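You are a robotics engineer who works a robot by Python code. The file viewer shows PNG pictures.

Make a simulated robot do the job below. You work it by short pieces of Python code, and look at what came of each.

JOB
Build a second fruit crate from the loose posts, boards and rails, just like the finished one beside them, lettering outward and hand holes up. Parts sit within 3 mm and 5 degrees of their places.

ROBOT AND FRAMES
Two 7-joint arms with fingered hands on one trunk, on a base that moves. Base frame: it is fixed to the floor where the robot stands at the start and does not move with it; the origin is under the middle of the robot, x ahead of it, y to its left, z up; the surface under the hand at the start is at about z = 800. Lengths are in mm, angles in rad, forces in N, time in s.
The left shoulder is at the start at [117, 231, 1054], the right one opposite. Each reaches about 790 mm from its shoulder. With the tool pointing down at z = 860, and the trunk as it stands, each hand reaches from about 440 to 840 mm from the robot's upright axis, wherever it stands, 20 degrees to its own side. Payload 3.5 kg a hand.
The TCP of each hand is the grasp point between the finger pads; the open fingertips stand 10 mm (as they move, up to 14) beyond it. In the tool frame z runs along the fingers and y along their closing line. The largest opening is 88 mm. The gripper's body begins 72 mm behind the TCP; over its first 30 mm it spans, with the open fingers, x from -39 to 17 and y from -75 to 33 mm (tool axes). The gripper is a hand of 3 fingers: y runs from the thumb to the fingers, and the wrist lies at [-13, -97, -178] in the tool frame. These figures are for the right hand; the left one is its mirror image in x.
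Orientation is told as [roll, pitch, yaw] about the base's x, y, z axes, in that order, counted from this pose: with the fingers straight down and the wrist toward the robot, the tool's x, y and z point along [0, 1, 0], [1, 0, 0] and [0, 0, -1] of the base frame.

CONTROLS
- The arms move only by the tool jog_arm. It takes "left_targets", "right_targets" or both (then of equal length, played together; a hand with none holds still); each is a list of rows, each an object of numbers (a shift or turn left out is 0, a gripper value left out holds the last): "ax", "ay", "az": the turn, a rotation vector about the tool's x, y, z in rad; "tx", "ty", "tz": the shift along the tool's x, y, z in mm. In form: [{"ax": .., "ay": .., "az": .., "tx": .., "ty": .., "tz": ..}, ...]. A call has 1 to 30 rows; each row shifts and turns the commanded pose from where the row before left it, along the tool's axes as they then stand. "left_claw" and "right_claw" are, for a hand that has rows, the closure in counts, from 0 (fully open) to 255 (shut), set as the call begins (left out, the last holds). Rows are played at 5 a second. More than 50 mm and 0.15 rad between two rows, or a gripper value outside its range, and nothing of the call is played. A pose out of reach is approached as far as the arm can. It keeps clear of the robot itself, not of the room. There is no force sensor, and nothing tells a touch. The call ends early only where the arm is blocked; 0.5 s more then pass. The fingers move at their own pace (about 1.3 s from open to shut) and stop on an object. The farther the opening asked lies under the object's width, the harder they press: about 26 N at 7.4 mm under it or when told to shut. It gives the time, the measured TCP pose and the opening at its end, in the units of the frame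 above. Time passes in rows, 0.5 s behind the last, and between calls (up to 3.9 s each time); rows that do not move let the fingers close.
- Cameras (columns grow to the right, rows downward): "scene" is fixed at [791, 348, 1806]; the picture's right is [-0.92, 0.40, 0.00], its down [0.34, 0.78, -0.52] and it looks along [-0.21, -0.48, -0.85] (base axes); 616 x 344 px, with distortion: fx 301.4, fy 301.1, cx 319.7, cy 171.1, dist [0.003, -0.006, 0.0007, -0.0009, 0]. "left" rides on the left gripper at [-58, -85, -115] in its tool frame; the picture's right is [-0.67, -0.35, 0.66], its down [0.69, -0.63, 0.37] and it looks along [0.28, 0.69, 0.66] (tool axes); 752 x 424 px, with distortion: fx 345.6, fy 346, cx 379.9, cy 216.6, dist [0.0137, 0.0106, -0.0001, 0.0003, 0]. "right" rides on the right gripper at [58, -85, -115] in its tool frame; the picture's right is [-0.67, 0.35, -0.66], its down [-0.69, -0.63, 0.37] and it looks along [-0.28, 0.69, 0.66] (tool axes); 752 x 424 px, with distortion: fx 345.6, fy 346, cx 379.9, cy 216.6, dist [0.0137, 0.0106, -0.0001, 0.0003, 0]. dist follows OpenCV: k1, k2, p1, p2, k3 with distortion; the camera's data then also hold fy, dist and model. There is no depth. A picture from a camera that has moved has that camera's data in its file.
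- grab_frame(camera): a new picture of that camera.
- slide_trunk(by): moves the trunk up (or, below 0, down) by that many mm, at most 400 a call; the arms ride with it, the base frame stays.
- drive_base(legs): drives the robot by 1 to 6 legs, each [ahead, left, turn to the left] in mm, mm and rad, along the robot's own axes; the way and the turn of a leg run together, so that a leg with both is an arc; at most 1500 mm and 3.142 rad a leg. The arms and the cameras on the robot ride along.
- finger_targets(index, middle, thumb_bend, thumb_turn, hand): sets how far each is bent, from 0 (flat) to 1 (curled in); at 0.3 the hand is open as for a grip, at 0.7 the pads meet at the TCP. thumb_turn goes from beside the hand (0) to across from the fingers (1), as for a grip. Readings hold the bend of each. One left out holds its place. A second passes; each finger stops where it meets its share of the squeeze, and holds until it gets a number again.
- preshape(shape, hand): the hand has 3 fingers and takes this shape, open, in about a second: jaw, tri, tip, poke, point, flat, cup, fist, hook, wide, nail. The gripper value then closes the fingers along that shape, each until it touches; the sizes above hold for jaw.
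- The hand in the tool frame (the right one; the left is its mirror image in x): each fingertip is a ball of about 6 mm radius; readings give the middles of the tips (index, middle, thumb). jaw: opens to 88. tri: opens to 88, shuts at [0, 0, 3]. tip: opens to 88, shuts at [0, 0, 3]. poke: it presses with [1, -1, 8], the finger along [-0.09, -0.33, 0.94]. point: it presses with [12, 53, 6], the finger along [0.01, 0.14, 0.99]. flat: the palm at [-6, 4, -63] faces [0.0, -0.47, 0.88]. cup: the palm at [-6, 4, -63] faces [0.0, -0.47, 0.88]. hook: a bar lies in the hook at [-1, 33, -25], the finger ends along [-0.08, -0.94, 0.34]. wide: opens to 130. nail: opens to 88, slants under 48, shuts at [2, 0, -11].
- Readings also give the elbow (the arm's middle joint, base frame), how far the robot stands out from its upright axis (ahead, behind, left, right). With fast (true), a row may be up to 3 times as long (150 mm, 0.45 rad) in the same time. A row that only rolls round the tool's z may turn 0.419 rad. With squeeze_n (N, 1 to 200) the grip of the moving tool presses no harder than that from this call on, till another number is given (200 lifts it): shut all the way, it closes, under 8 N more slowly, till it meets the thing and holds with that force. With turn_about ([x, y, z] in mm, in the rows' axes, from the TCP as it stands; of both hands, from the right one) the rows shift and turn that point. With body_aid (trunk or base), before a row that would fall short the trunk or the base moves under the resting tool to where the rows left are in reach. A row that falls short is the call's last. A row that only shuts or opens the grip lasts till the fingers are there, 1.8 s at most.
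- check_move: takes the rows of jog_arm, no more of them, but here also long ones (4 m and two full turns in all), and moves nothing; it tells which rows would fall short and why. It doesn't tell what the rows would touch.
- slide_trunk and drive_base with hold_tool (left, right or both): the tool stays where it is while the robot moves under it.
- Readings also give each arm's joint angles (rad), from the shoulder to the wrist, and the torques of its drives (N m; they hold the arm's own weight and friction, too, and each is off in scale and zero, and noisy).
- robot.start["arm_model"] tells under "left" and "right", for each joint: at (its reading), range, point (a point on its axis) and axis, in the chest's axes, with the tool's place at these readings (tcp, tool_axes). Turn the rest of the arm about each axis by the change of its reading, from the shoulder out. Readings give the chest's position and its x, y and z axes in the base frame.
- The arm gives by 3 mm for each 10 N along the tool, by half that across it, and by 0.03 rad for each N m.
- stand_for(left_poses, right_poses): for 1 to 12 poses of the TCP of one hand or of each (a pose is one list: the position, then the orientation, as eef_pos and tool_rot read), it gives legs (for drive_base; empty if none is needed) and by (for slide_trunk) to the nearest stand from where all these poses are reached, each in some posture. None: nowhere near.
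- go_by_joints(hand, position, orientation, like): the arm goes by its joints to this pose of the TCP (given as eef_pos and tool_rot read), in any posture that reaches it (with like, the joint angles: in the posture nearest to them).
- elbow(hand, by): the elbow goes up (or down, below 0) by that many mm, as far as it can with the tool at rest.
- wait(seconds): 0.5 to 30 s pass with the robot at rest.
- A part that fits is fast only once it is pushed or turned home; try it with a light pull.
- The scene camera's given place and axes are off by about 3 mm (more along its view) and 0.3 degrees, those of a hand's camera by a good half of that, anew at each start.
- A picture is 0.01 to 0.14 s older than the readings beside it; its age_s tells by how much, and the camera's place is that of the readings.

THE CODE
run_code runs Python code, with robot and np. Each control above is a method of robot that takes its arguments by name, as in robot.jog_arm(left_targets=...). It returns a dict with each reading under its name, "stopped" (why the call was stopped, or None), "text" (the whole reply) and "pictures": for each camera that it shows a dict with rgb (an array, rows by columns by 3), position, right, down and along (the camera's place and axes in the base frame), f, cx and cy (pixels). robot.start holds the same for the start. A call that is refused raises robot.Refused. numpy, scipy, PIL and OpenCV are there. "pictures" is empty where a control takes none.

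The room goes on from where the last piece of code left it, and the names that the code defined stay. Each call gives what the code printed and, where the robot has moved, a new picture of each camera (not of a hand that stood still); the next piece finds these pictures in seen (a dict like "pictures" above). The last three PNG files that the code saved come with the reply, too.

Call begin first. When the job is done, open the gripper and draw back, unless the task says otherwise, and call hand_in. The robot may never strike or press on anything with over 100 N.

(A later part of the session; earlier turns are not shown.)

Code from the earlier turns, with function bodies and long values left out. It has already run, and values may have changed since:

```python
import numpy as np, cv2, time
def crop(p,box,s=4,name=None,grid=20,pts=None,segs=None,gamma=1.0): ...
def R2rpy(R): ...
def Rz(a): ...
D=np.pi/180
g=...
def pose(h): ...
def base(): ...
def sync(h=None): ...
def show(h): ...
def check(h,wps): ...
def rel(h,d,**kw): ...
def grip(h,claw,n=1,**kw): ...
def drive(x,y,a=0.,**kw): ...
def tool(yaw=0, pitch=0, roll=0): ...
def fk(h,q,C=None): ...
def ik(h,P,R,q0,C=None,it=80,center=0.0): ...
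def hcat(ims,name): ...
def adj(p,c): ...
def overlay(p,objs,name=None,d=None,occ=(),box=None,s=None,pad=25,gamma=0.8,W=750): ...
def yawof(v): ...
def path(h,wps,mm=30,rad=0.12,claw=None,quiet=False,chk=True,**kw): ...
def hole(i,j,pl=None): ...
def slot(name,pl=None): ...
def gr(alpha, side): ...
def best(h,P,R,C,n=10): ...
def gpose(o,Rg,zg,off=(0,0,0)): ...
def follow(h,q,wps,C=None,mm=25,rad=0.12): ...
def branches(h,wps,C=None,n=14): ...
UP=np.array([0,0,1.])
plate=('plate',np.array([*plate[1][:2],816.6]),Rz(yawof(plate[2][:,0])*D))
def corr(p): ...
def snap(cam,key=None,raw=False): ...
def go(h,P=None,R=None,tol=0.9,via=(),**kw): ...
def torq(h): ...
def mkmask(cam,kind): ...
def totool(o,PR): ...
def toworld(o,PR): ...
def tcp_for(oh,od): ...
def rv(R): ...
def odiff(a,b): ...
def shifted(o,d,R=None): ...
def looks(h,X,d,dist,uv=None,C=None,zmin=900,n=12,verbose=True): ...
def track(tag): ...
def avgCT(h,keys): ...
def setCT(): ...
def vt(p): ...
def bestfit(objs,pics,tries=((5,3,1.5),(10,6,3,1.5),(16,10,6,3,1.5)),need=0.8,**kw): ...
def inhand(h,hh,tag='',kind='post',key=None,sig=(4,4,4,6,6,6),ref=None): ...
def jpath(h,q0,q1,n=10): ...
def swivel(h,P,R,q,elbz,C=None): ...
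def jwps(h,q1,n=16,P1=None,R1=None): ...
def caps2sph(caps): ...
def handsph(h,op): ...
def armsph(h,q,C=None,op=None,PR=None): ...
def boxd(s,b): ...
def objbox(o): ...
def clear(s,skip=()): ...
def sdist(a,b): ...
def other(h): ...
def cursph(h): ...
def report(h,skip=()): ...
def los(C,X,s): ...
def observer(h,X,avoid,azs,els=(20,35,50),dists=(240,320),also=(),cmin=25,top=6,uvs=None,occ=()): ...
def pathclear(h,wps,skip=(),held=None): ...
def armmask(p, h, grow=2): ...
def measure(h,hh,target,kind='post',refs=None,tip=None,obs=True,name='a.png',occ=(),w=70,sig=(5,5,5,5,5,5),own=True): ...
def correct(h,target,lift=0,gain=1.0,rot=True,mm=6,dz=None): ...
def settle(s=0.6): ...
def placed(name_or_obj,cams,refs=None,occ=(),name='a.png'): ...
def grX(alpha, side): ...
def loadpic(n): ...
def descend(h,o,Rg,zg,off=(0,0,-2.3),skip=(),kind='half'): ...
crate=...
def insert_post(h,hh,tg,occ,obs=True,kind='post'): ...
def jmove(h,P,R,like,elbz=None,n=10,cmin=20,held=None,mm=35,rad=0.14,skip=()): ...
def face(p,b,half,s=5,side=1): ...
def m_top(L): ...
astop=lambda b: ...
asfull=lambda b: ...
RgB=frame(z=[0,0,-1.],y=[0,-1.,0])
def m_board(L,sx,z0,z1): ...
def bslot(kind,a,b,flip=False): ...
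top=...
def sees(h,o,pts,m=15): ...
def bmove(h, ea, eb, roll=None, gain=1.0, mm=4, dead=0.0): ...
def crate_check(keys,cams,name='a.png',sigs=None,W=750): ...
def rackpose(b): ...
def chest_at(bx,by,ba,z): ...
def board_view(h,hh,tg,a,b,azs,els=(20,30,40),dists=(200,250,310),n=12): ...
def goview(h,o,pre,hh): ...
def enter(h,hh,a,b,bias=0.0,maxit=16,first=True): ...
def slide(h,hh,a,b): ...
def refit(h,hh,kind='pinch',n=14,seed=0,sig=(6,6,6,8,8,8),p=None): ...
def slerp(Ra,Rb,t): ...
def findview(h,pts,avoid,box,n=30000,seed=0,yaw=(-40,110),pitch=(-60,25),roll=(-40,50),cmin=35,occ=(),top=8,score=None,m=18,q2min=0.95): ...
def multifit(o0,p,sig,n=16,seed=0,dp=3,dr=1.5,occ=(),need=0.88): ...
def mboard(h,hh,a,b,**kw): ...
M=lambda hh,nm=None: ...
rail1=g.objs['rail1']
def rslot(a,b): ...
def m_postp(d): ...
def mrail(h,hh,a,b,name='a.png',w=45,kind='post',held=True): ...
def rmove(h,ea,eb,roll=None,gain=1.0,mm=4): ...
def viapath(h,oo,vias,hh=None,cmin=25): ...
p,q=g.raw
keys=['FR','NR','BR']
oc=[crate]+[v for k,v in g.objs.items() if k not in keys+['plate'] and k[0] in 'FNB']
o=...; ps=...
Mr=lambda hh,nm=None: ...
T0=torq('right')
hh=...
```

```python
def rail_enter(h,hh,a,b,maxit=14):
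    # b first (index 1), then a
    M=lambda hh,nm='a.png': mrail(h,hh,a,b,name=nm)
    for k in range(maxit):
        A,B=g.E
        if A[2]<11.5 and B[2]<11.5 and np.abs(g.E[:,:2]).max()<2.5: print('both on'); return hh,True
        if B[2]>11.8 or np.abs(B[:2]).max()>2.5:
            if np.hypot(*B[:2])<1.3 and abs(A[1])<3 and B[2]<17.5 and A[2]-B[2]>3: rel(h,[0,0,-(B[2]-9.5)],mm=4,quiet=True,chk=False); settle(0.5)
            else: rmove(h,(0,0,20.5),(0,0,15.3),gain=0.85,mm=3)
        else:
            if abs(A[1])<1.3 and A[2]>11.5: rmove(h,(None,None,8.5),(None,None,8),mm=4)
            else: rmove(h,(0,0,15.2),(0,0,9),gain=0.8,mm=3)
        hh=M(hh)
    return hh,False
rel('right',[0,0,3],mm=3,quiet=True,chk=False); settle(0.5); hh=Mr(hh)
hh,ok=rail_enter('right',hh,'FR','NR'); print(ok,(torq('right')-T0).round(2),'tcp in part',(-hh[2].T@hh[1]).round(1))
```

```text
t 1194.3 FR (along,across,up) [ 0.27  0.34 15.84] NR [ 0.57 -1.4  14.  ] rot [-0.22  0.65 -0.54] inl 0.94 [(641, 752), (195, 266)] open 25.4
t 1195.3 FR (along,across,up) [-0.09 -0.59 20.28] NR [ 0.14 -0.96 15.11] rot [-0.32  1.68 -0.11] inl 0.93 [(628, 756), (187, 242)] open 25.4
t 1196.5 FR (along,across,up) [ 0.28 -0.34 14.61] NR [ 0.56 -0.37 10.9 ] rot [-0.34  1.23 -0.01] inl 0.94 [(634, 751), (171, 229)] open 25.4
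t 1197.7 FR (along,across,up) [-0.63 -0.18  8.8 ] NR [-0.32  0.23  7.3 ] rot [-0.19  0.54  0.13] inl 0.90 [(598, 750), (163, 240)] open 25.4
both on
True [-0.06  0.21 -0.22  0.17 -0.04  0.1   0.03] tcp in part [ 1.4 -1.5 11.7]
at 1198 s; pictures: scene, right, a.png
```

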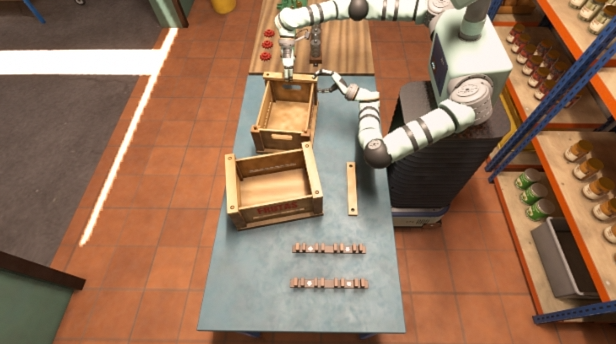

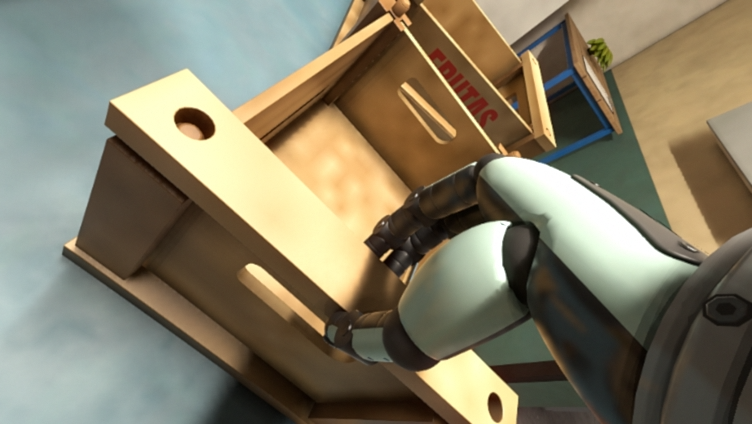

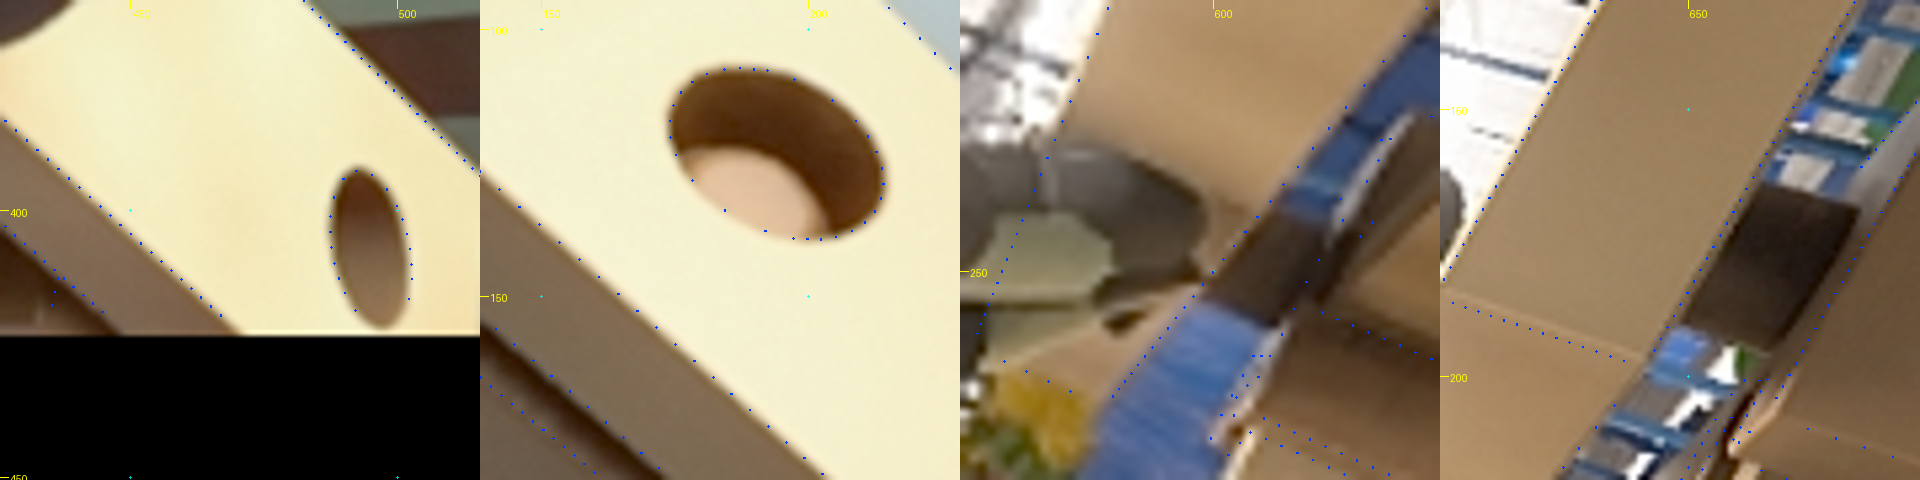

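```python
for k,dz in enumerate((3,3,3,2)):
    z0=g.E[:,2].copy()
    rel('right',[0,0,-dz],mm=2,quiet=True,chk=False); settle(0.5); hh=Mr(hh,'a.png')
    print('   dT',(torq('right')-T0).round(2),'tcp in part',(-hh[2].T@hh[1]).round(1),'cmd z %.1f'%g.cmd['right'][0][2],'z %.1f'%pose('right')[0][2])
    if (z0-g.E[:,2]).max()<0.7: print('not following'); break
```

```text
t 1198.9 FR (along,across,up) [0.01 0.17 6.29] NR [0.32 0.59 5.06] rot [0.01 0.46 0.13] inl 0.90 [(628, 745), (173, 250)] open 25.4
   dT [ 0.37 -0.26  0.07 -0.07  0.03 -0.04 -0.05] tcp in part [ 1.5 -1.6 11.6] cmd z 953.8 z 954.5
t 1200.1 FR (along,across,up) [-0.13  0.56  1.81] NR [0.18 1.1  2.87] rot [-0.21 -0.25  0.17] inl 0.94 [(665, 748), (174, 238)] open 25.4
   dT [-0.01 -0.12 -0.09  0.07 -0.04  0.03  0.03] tcp in part [ 1.6 -1.5 11.6] cmd z 950.8 z 951.2
t 1201.2 FR (along,across,up) [0.28 0.4  0.87] NR [0.6  0.33 1.24] rot [ 0.15 -0.04 -0.02] inl 0.94 [(638, 746), (176, 255)] open 25.4
   dT [-1.47 -0.02 -1.1   0.09 -0.24 -0.19 -0.03] tcp in part [ 1.5 -1.4 11.4] cmd z 947.8 z 949.0
t 1202.1 FR (along,across,up) [0.1  0.49 0.97] NR [0.42 0.5  1.32] rot [ 0.18 -0.03  0.  ] inl 0.94 [(627, 751), (168, 256)] open 25.4
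   dT [-2.17 -0.57 -1.24 -0.12 -0.41 -0.09 -0.04] tcp in part [ 1.4 -1.5 11.1] cmd z 945.8 z 948.7
not following
at 1202 s; pictures: scene, right, a.png
```

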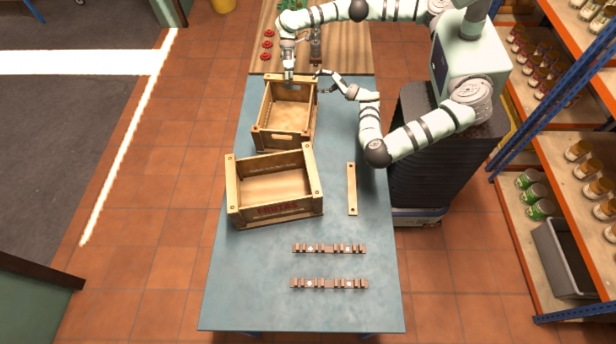

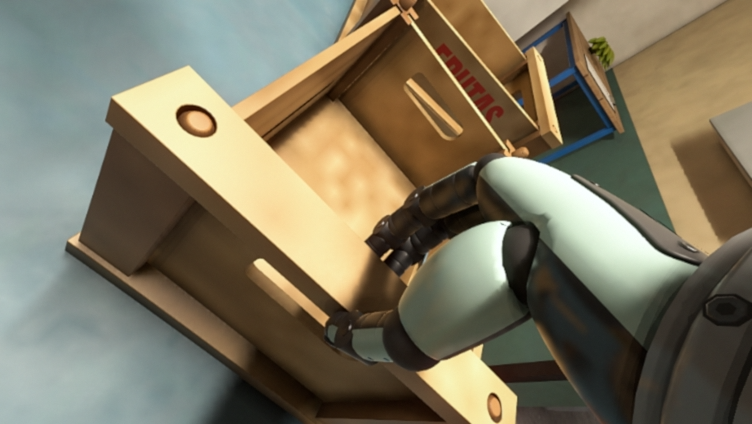

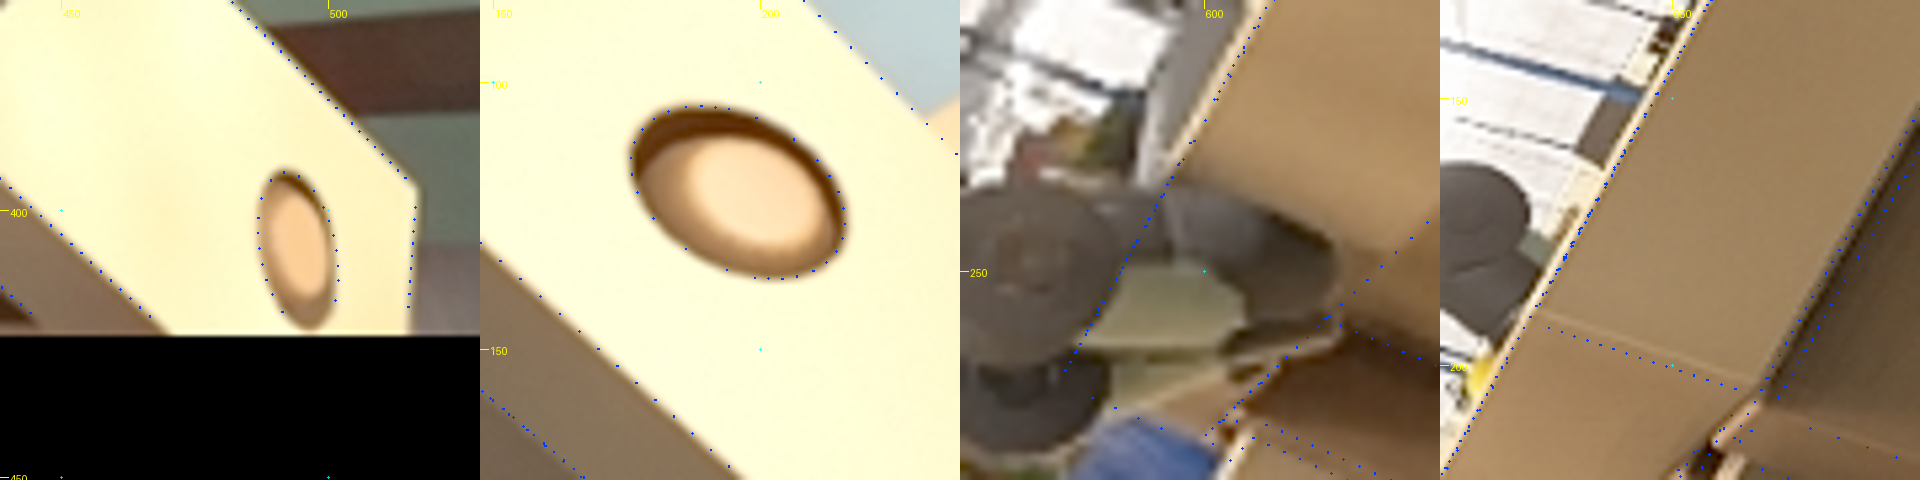

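```python
g.objs['RR']=g.cur
sync('right'); rel('right',[0,0,0.5],quiet=True,chk=False); grip('right',95); settle(0.5)
rel('right',[0,0,70],mm=12); settle(0.5)
q=snap('left'); p=snap('right')
hcat([crop(q,(560,70,752,290),s=4.5,gamma=0.7),crop(p,(40,120,300,330),s=3.6,gamma=0.6)],'a.png')
```

```text
right open 56.7 tips [[5.1, 33.7, 4.2], [-9.2, 32.6, 2.4], [0.0, -34.0, 2.9]] bend [0.45, 0.45, 0.44, 0.99]
right P [ 708.7 -333.3 1017.3] err [ 0.5  0.6 -1.9] [ 0.06 -0.   -0.11] open 56.8 elb [ 439. -526. 1165.] q [ 1.63  0.61 -1.07  0.73  2.49 -1.64 -0.59]
at 1207 s; pictures: scene, right, a.png
```

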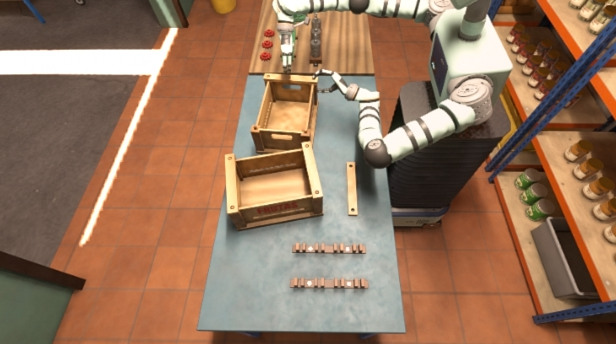

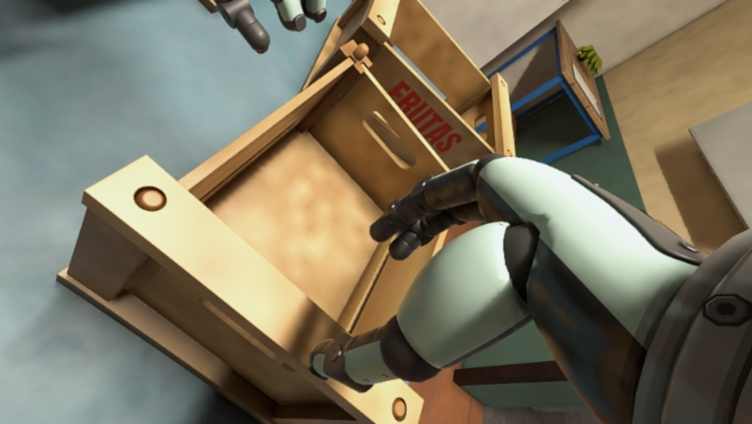

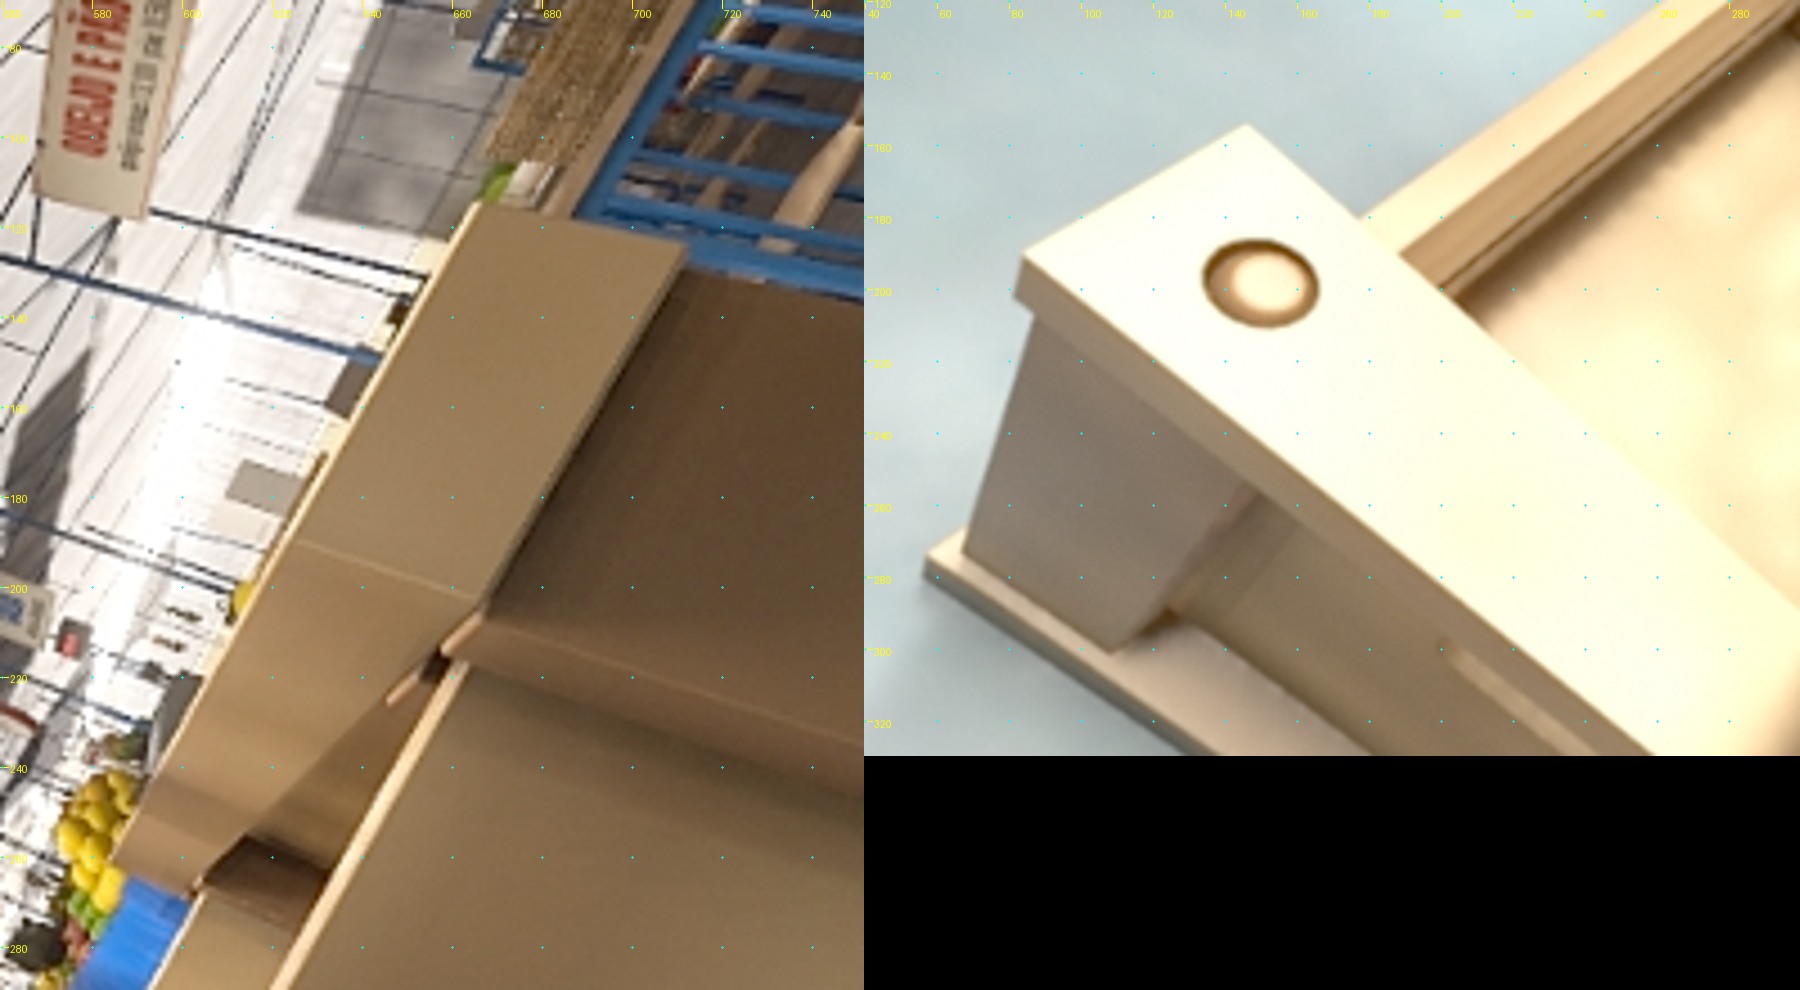

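```python
sync()
w=[(g.cmd['left'][0]+[0,30,60],None),([620,-60,1130],slerp(g.cmd['left'][1],tool(0),0.5)),([540,60,1120],tool(0))]
c=pathclear('left',w); assert c and c>25; path('left',w,mm=35,rad=0.13)
w=[(g.cmd['right'][0]+[-20,-10,50],None),([540,-480,1130],tool(10))]
c=pathclear('right',w); assert c and c>25; path('right',w,mm=35,rad=0.13)
drive(30,-80,0.)
Pp,Rp=gpose(rail1,RgB,11); print(Pp,R2rpy(Rp)/D)
print(check('left',[(Pp+150*UP,Rp),(Pp,Rp)])[:100]); c=pathclear('left',[(Pp+150*UP,Rp),(Pp+20*UP,Rp)],skip=['rail1','table']); assert c and c>25
go('left',Pp+60*UP,Rp,via=[(Pp+150*UP,Rp)],mm=30,claw=95); report('left')
p=snap('left'); p['mask']=mkmask('left','half')
ob=multifit(rail1,p,[4,4,2,0.5,0.5,2]); overlay(p,[ob],'a.png'); print(g.st['left_fingertips'])
```

```text
path clear 54 (BN), other arm 90
left P [ 539.8   61.5 1119. ] err [-0.2  1.5 -1. ] [ 0.34 -0.06  0.38] open 39.3 elb [ 238.  271. 1245.] q [ 1.62  1.67 -1.06  2.12  1.94 -1.56  1.38]
path clear 60 (RR), other arm 355
right P [ 538.3 -479.4 1128.3] err [-1.7  0.6 -1.7] [ 0.17 -0.32 -0.11] open 57.1 elb [ 260. -729. 1269.] q [ 1.88  1.61 -1.3   2.13  1.96 -1.44  1.26]
base [ 30.141 -82.811  -0.003]
[467.699  95.948 811.174] [ 0.     0.    -0.415]
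every row is in reach
left fingertips at the last pose, as now bent (base frame): [[488.0, -118.0, 8
path clear 75 (crate), other arm 321
left P [468.2  95.7 871.1] err [ 0.5 -0.2 -0.1] [ 0.11 -0.    0.05] open 55.1 elb [ 301.  377. 1122.] q [ 1.21  1.2  -1.35  2.33  1.06 -1.56  2.04]
left clear 50 (rail1), other arm 371
frac 0.99 [469.   96.3 801.2] [ 0.6  0.7 89.5]
[[-4.3, 33.3, 4.0], [8.5, 34.4, 3.4], [1.1, -33.6, 2.9]]
at 1219 s; pictures: scene, right, left, a.png
```

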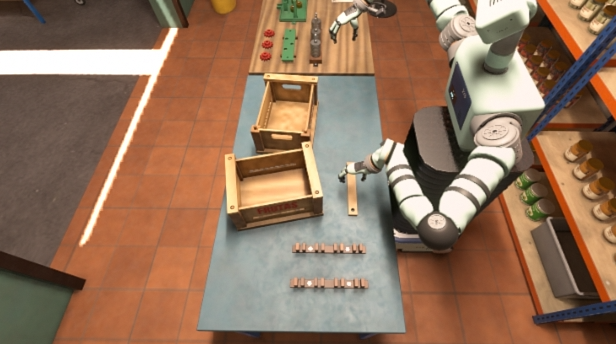

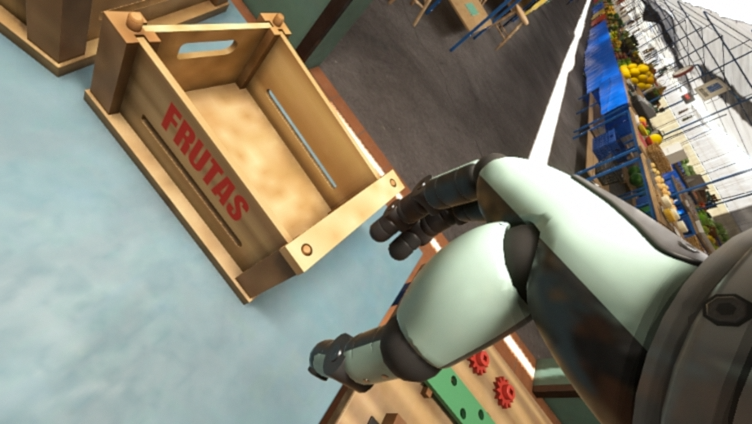

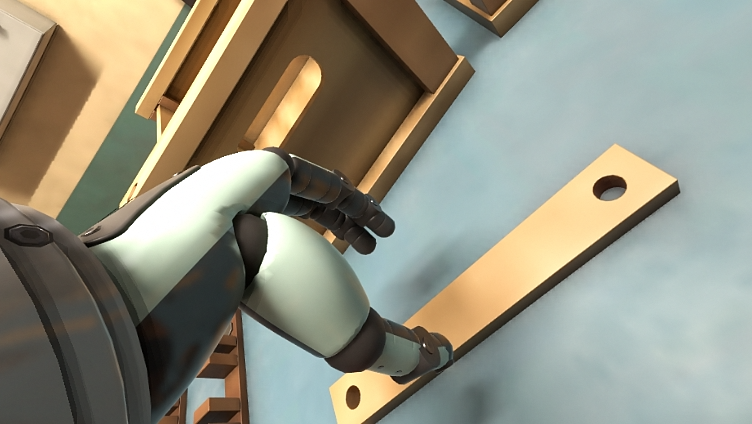

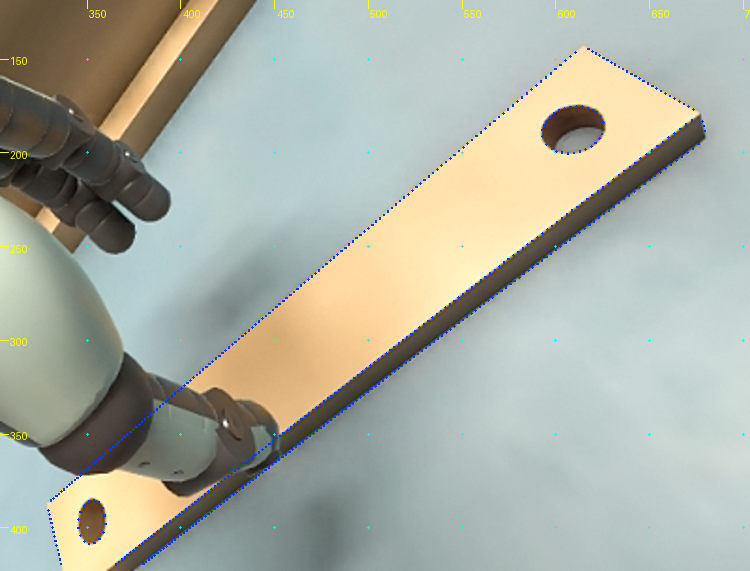

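```python
Rg=RgB
ob=('rail',ob[1],Rz(yawof(ob[2][:,0])*D))
hh=descend('left',ob,Rg,11.5,off=(-1,0,0),skip=['rail1','table'],kind='half')
t=-hh[2].T@hh[1]; assert abs(t[0]+1)<2 and abs(t[1])<2.5 and 9.5<t[2]<13
grip('left',255,squeeze_n=8); settle(0.8); print(g.st['left_fingertips'],g.st['left_opening'])
hh=refit('left',hh,kind='post',n=5)
sync('left'); rel('left',[0,0,10],mm=4,quiet=True); settle(0.8)
hh=refit('left',hh,kind='post',n=8); settle(2.0)
hh=refit('left',hh,kind='post',n=8); print(g.st['left_fingertips'])
overlay(g.last,[toworld(hh,vt(g.last))],'a.png'); show('left')
```

```text
to go [ -1.4  -2.1 -26. ] frac 0.99
to go [-0.8 -0.2  0. ] frac 0.97
tcp in part frame [-0.8 -0.8 11.5]
left clear 70 (crate), other arm 399
left open 25.5 tips [[-5.3, 17.7, 4.2], [9.2, 18.2, 2.8], [-0.1, -22.3, 3.4]] bend [0.59, 0.58, 0.57, 1.0]
[[-4.8, 16.9, 3.9], [9.5, 17.9, 3.9], [-0.1, -22.3, 3.4]] 24.3
frac 0.96 held [ 1.  -2.1 11.5] [ 0.12 -0.27  0.47] tcp in part [-1.  -2.1 11.5] open 24.3
frac 0.95 held [ 0.9 -2.2 11.6] [ 0.16 -0.89  0.17] tcp in part [-1.1 -2.2 11.6] open 24.2
frac 0.95 held [ 0.9 -2.2 11.6] [ 0.15 -0.9   0.17] tcp in part [-1.1 -2.2 11.6] open 24.2
[[-4.8, 16.9, 3.9], [9.5, 17.9, 3.9], [-0.1, -22.3, 3.4]]
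left P [469.   92.7 820.4] err [ 0.5 -1.8 -1.4] [-0.    0.    0.11] open 24.2 elb [ 303.  373. 1084.] q [ 1.1   1.12 -1.38  2.24  0.91 -1.51  2.03]
at 1229 s; pictures: scene, left, a.png
```

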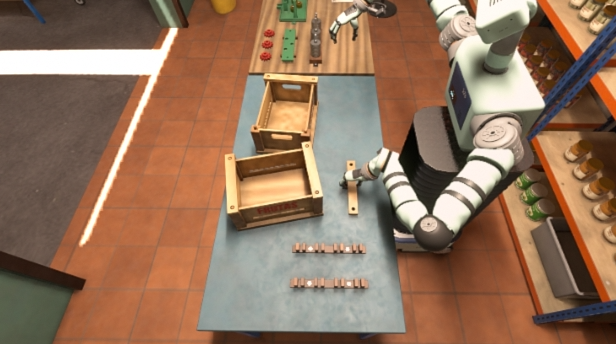

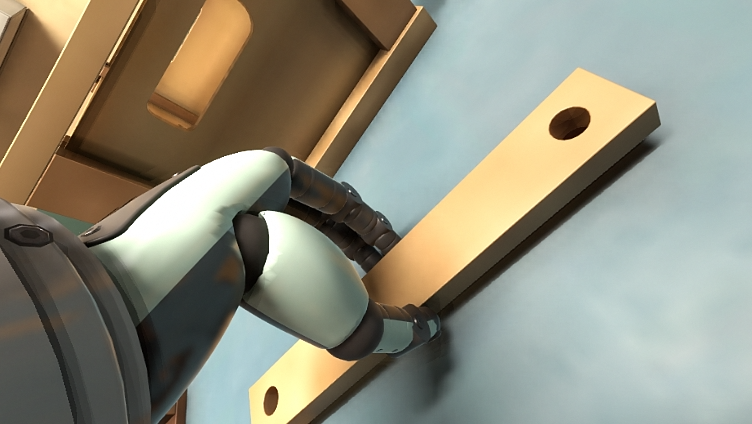

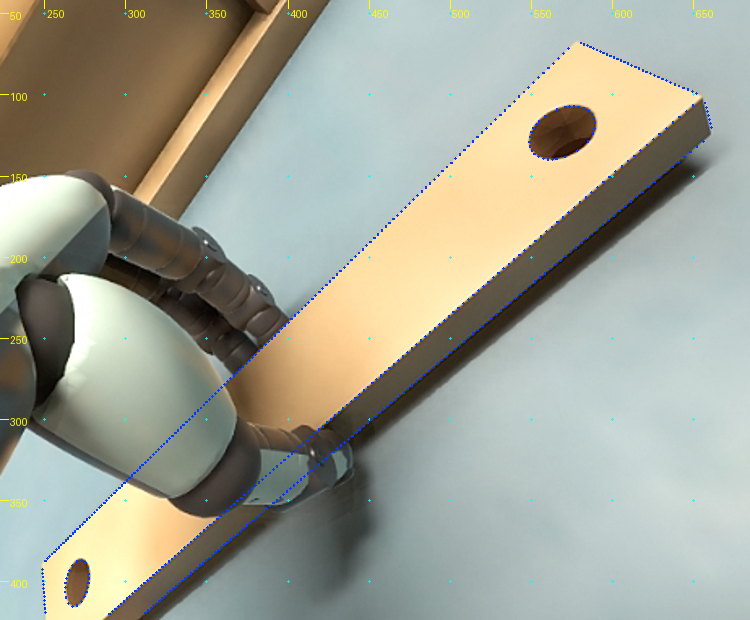

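```python
g.objs.pop('rail1')
rel('left',[0,0,60],mm=10,quiet=True); hh=refit('left',hh,kind='post',n=6)
rel('left',[0,0,150],mm=15); hh=refit('left',hh,kind='post',n=6)
b=base(); drive(b[0],-170,0.); b=base(); drive(b[0],b[1],-9*D); drive(60,-170,-9*D)
hh=refit('left',hh,kind='post',n=6); show('left'); report('left'); report('right')
tg=rslot('NL','FL'); print(tg[1].round(1),rv(tg[2]).round(1),np.linalg.norm(top('FL')-top('NL')))
Ph,Rh=tcp_for(hh,shifted(tg,[0,0,38])); print(Ph,(R2rpy(Rh)/D).round(1))
w=[([630,-70,1035],Rz(45*D)@Rh),(Ph+30*UP,Rh),(Ph,Rh)]
sync(); t=check('left',w+[tcp_for(hh,shifted(tg,[0,0,-10]))]); print(t[:150]); c=pathclear('left',w,held=hh)
assert c and c>15 and 'every row' in t
go('left',Ph,Rh,via=w[:-1],mm=15,rad=0.08); hh=refit('left',hh,kind='post',n=6); report('left')
```

```text
frac 0.97 held [ 0.8 -2.1 11.7] [-0.09 -0.9   0.12] tcp in part [-1.  -2.1 11.7] open 24.2
left P [ 468.2   94.4 1031.2] err [-0.4 -0.1 -0.6] [0. 0. 0.] open 24.1 elb [ 288.  385. 1217.] q [ 1.59  1.36 -1.17  2.38  1.69 -1.7   1.96]
frac 0.97 held [ 0.8 -2.1 11.7] [-0.02 -1.06  0.1 ] tcp in part [-1.  -2.1 11.7] open 24.1
base [  27.671 -174.513    0.005]
base [  28.418 -168.591   -0.165]
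base [  66.177 -172.187   -0.16 ]
frac 0.96 held [ 0.6 -2.  11.7] [-0.26 -1.66  0.18] tcp in part [-1.  -2.  11.7] open 24.5
left P [ 525.6  -61.6 1030.2] err [0. 0. 0.] [0. 0. 0.] open 24.5 elb [ 388.  249. 1218.] q [ 1.59  1.36 -1.17  2.38  1.7  -1.7   1.96]
left clear 103 (NL), other arm 295
right clear 219 (shaft1), other arm 295
[732.3 -70.6 936.5] [-0.  0. -5.] 185.82547740394514
[731.165 -72.556 986.162] [  1.7   0.3 -94.8]
every row is in reach
left fingertips at the last pose, as now bent (base frame): [[623.0, -377.0, 936.0], [635.0, -384.0, 935.0], [646.0, -345.0, 936
path clear 24 (NL), other arm 296
left P [730.4 -72.4 986.4] err [-0.8  0.2  0.2] [ 0.04  0.11 -0.08] open 25.2 elb [ 471.  111. 1132.] q [ 1.46  0.74 -0.85  0.74  2.4  -1.8  -0.68]
frac 0.95 held [ 0.7 -2.  11.6] [ 0.21 -1.21 -0.28] tcp in part [-1.  -2.  11.6] open 25.2
left clear 42 (BL), other arm 417
at 1243 s; pictures: scene, right, left
```

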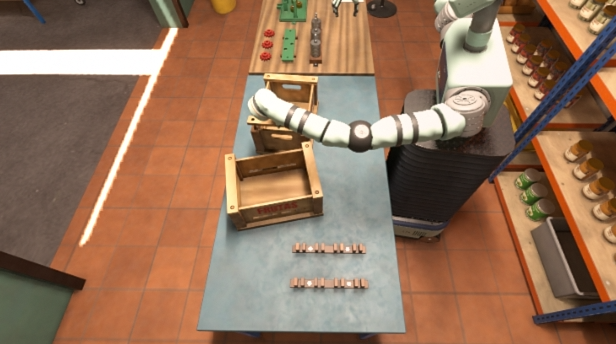

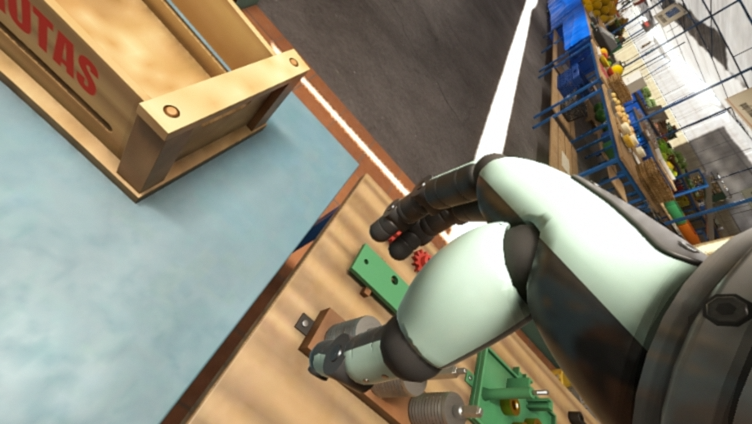

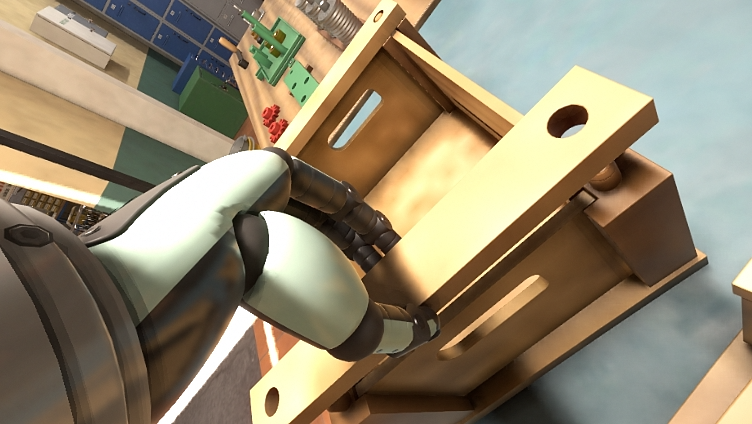

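```python
Ps,Rs=tcp_for(hh,tg); qs_,_=ik('left',Ps,Rs,g.st['left_joint angles'])
avoid=np.vstack([cursph('left'),armsph('left',qs_,op=55)])
g.objs['held']=toworld(hh,pose('left'))
pts=[top('NL'),top('FL'),top('NL')+40*UP,top('FL')+40*UP]
cand=findview('right',pts,avoid,([520,-320,960],[760,-110,1120]),n=150000,q2min=0.5,top=10,cmin=45,yaw=(-40,130),pitch=(-70,20),roll=(-50,60),seed=2,score=lambda c: np.linalg.norm(c-top('FL'))*0.7+np.linalg.norm(c-top('NL'))*0.3+0.7*max(0,c[2]-1000)+2*max(0,955-c[2]))
g.objs.pop('held')
for i,oo in enumerate(cand):
    print(i,check('right',[(oo['P']+[0,-30,70],oo['R']),(oo['P'],oo['R'])])[:100].replace('\n',' '), fk('right',oo['q'])[2][[3,5]].round(0).tolist())
```

```text
0 score 315 clear 54 P [ 663. -187. 1026.] rpy [-44. -49.  89.] cam [ 539. -272.  990.] [ 1.19  0.63 -1.02  1.52 -0.05  0.1   0.73]
1 score 316 clear 46 P [ 695. -195. 1023.] rpy [-12. -54.  66.] cam [ 568. -281. 1013.] [ 1.42  0.64 -1.3   1.28  0.47  0.35  0.65]
2 score 328 clear 48 P [ 686. -201. 1006.] rpy [ 10. -49.  36.] cam [ 543. -256. 1024.] [ 1.24  0.63 -1.07  1.49  0.31 -0.16  1.13]
3 score 333 clear 49 P [ 702. -208. 1015.] rpy [-30. -37.  87.] cam [ 588. -311. 1019.] [ 1.81  0.63 -1.89  1.17  0.68  0.61  0.43]
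4 score 333 clear 66 P [ 651. -193. 1040.] rpy [-39. -51.  85.] cam [ 524. -273. 1006.] [ 1.18  0.67 -1.    1.61 -0.04  0.03  0.83]
5 score 340 clear 55 P [ 661. -209. 1042.] rpy [-35. -56.  90.] cam [ 547. -306. 1005.] [ 1.29  0.72 -1.14  1.42  0.23  0.44  0.56]
6 score 341 clear 47 P [ 663. -213. 1003.] rpy [-44. -28.  97.] cam [ 553. -320.  999.] [ 1.72  0.77 -1.74  1.46  0.7   0.36  0.13]
7 score 342 clear 46 P [ 672. -206. 1006.] rpy [-13. -44.  65.] cam [ 542. -288. 1018.] [ 1.51  0.75 -1.44  1.45  0.71  0.16  0.57]
8 score 344 clear 46 P [ 666. -222. 1013.] rpy [ -9. -54.  57.] cam [ 528. -291. 1007.] [ 1.18  0.72 -1.04  1.55  0.21  0.02  0.92]
9 score 345 clear 46 P [ 678. -222. 1004.] rpy [ -8. -39.  43.] cam [ 531. -256. 1033.] [ 1.38  0.73 -1.2   1.63  0.47 -0.49  1.11]
0 every row is in reach right fingertips at the last pose, as now bent (base frame): [[538.0, -416.0,  [[344.0, -557.0, 1043.0], [546.0, -353.0, 1044.0]]
1 every row is in reach right fingertips at the last pose, as now bent (base frame): [[569.0, -441.0,  [[369.0, -542.0, 1097.0], [593.0, -369.0, 1047.0]]
2 every row is in reach right fingertips at the last pose, as now bent (base frame): [[566.0, -451.0,  [[351.0, -553.0, 1055.0], [554.0, -350.0, 1048.0]]
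3 every row is in reach right fingertips at the last pose, as now bent (base frame): [[567.0, -448.0,  [[386.0, -509.0, 1196.0], [616.0, -378.0, 1084.0]]
4 every row is in reach right fingertips at the last pose, as now bent (base frame): [[526.0, -417.0,  [[338.0, -568.0, 1043.0], [532.0, -356.0, 1055.0]]
5 every row is in reach right fingertips at the last pose, as now bent (base frame): [[525.0, -437.0,  [[348.0, -571.0, 1074.0], [570.0, -391.0, 1046.0]]
6 every row is in reach right fingertips at the last pose, as now bent (base frame): [[526.0, -433.0,  [[369.0, -552.0, 1187.0], [568.0, -376.0, 1078.0]]
7 every row is in reach right fingertips at the last pose, as now bent (base frame): [[547.0, -440.0,  [[364.0, -562.0, 1132.0], [567.0, -369.0, 1065.0]]
8 every row is in reach right fingertips at the last pose, as now bent (base frame): [[534.0, -457.0,  [[334.0, -578.0, 1049.0], [543.0, -382.0, 1041.0]]
9 every row is in reach right fingertips at the last pose, as now bent (base frame): [[554.0, -465.0,  [[356.0, -567.0, 1098.0], [533.0, -340.0, 1082.0]]
at 1243 s; pictures: scene
```

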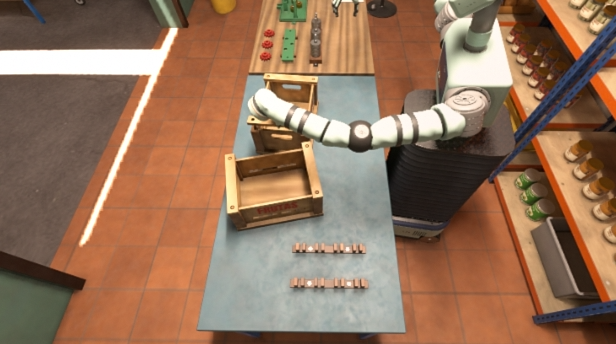

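```python
oo=dict(cand[9]); oo['P']=oo['P']+[-5,0,12]
w=viapath('right',oo,[([600,-400,1130],0.5,[0,-30,60]),([640,-340,1110],0.6,[0,-20,50])],hh)
assert w is not None
path('right',w,mm=30,rad=0.12); report('right'); settle(0.5)
Mr=lambda hh,nm=None: mrail('left',hh,'FL','NL',name=nm)
hh=Mr(hh,'a.png')
```

```text
path clear 54 (BN), other arm 83
right P [ 674.3 -220.5 1015.5] err [ 1.2  1.4 -0.7] [-0.17  0.37  0.14] open 57.1 elb [ 354. -568. 1084.] q [ 1.31  0.71 -1.08  1.67  0.61 -0.57  0.95]
right clear 54 (BN), other arm 82
t 1247.7 FL (along,across,up) [-0.58 -0.45 37.53] NL [-0.9   0.83 36.07] rot [-0.29  0.28  0.4 ] inl 0.97 [(695, 767), (391, 501)] open 25.2
at 1248 s; pictures: scene, right, a.png
```

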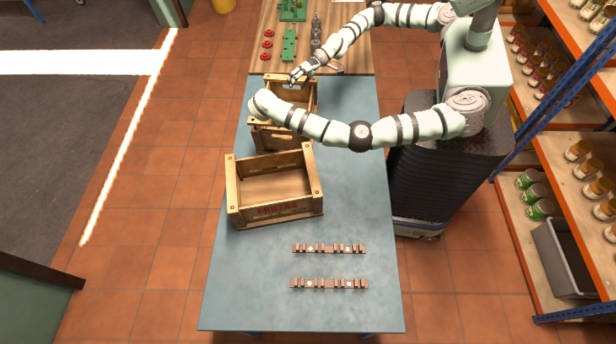

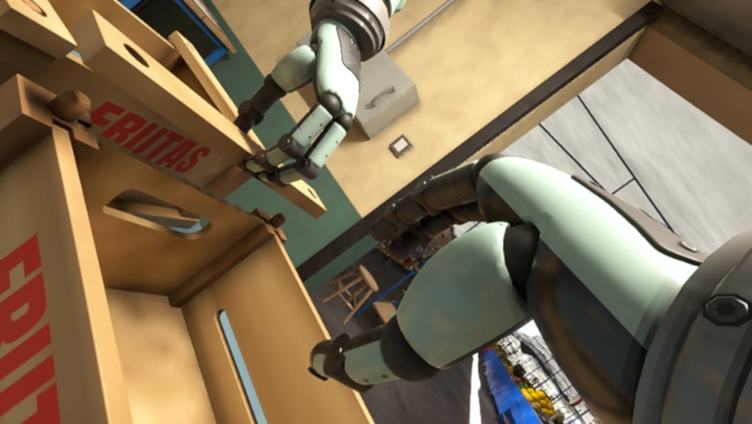

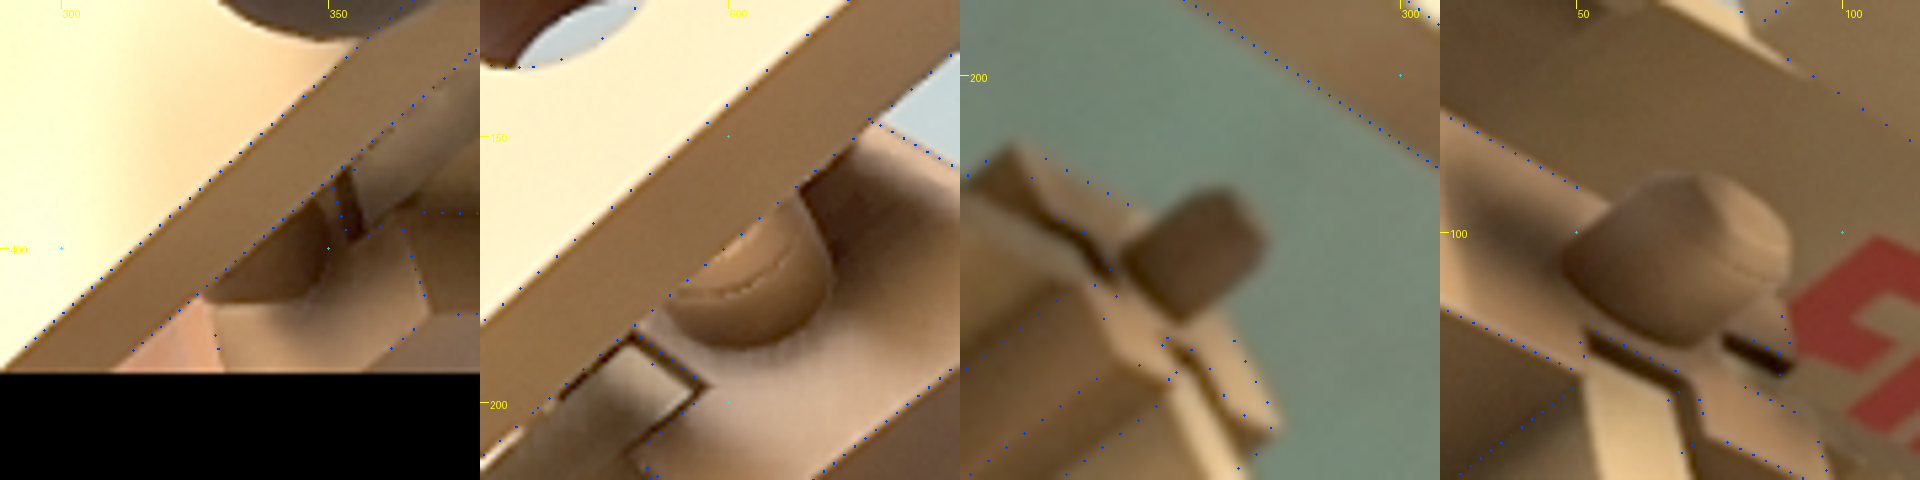

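```python
rmove('left',(0,0,22),(0,0,17.5),roll=0,mm=6); hh=Mr(hh); T0=torq('left')
hh,ok=rail_enter('left',hh,'FL','NL'); print(ok,(torq('left')-T0).round(2),'tcp in part',(-hh[2].T@hh[1]).round(1))
```

```text
t 1249.8 FL (along,across,up) [-0.62  0.47 22.94] NL [-0.99  0.13 17.66] rot [ 0.02  1.46 -0.11] inl 0.92 [(692, 779), (363, 501)] open 25.2
t 1250.9 FL (along,across,up) [ 1.12 -0.39 20.02] NL [ 0.75  0.84 14.98] rot [0.04 1.39 0.38] inl 0.93 [(697, 782), (384, 508)] open 25.2
t 1252.0 FL (along,across,up) [ 0.97 -0.68 13.4 ] NL [ 0.65  0.66 12.31] rot [0.03 0.17 0.41] inl 0.91 [(695, 784), (362, 502)] open 25.6
t 1253.4 FL (along,across,up) [ 0.41  0.63 22.46] NL [-0.09  0.25 13.59] rot [-0.08  2.58 -0.12] inl 0.93 [(693, 788), (375, 509)] open 25.6
t 1254.6 FL (along,across,up) [ 0.49  0.17 18.45] NL [-0.01 -0.27  9.55] rot [-0.12  2.59 -0.13] inl 0.89 [(679, 789), (370, 503)] open 25.6
t 1255.7 FL (along,across,up) [0.36 0.77 8.55] NL [0.05 0.4  7.85] rot [ 0.07  0.05 -0.11] inl 0.90 [(679, 773), (365, 487)] open 25.6
both on
True [ 0.27 -0.46  0.11 -0.41  0.02 -0.01  0.08] tcp in part [-0.9 -1.9 11.6]
at 1256 s; pictures: scene, left, a.png
```

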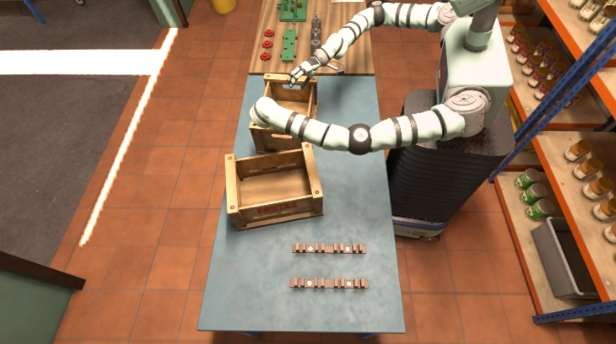

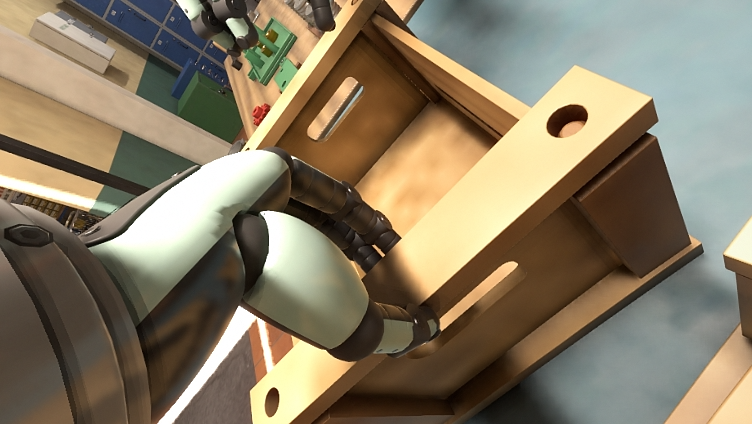

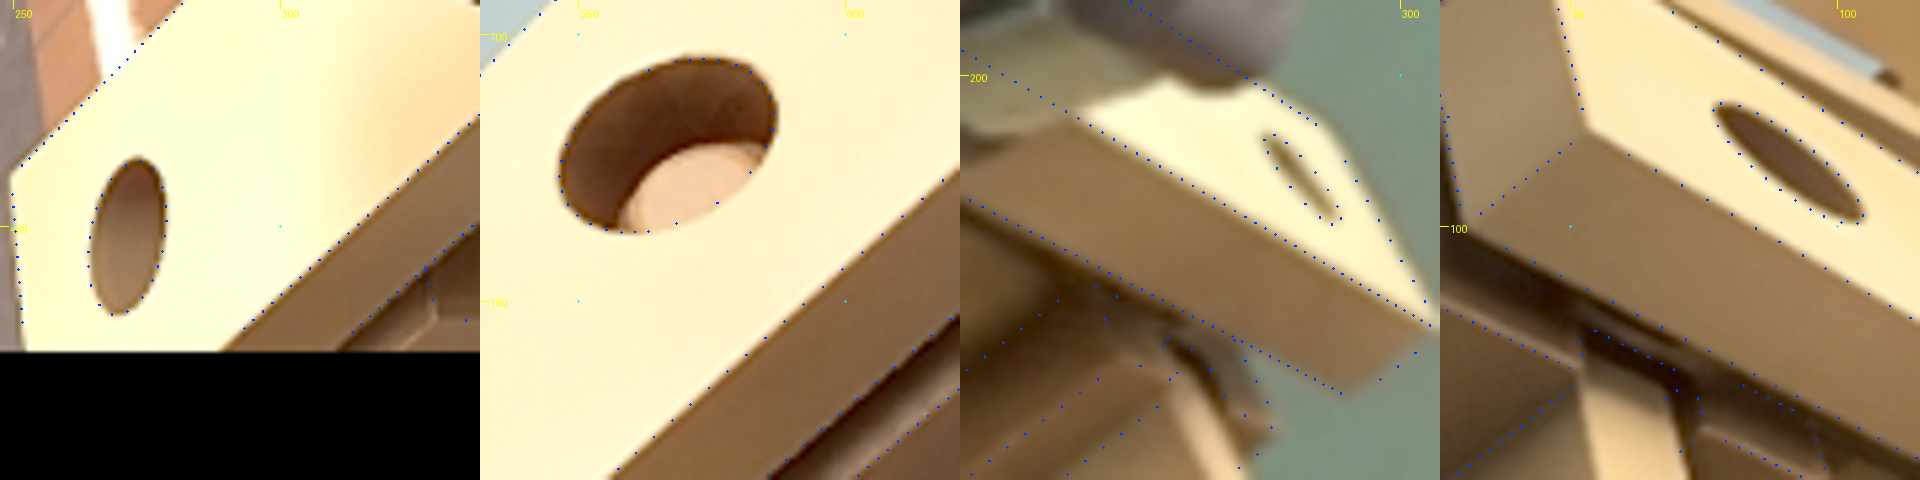

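```python
for k,dz in enumerate((3,3,3,2,1.5)):
    z0=g.E[:,2].copy()
    rel('left',[0,0,-dz],mm=2,quiet=True,chk=False); settle(0.5); hh=Mr(hh,'a.png')
    print('   dT',(torq('left')-T0).round(2),'tcp in part',(-hh[2].T@hh[1]).round(1),'cmd z %.1f'%g.cmd['left'][0][2],'z %.1f'%pose('left')[0][2])
    if (z0-g.E[:,2]).max()<0.7: print('not following'); break
```

```text
t 1257.0 FL (along,across,up) [-0.32  1.52  5.01] NL [-0.64  0.8   4.17] rot [ 0.04  0.1  -0.22] inl 0.89 [(674, 778), (354, 472)] open 25.7
   dT [ 0.38 -0.43 -0.15 -0.07  0.02  0.06 -0.02] tcp in part [-0.9 -1.9 11.7] cmd z 954.4 z 952.9
t 1258.1 FL (along,across,up) [0.12 0.79 2.92] NL [-0.2  -0.67  2.72] rot [-0.02 -0.1  -0.45] inl 0.91 [(687, 777), (361, 467)] open 25.5
   dT [0.46 0.19 0.19 0.04 0.03 0.04 0.04] tcp in part [-1.1 -1.9 11.6] cmd z 951.4 z 950.7
t 1259.5 FL (along,across,up) [-0.02  0.84  1.13] NL [-0.33 -0.66  1.17] rot [-0.47 -0.17 -0.47] inl 0.93 [(657, 766), (334, 449)] open 26.2
   dT [-1.77 -0.59 -0.83 -0.59 -0.28 -0.17  0.01] tcp in part [-1.2 -1.9 10.9] cmd z 948.4 z 949.9
t 1260.6 FL (along,across,up) [-0.02  0.89  1.09] NL [-0.33 -0.68  1.17] rot [-0.51 -0.19 -0.48] inl 0.94 [(667, 768), (339, 450)] open 26.4
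   dT [-2.75 -1.36 -1.37 -0.78 -0.37 -0.24 -0.01] tcp in part [-1.2 -2.  10.5] cmd z 946.4 z 949.6
not following
at 1261 s; pictures: scene, left, a.png
```

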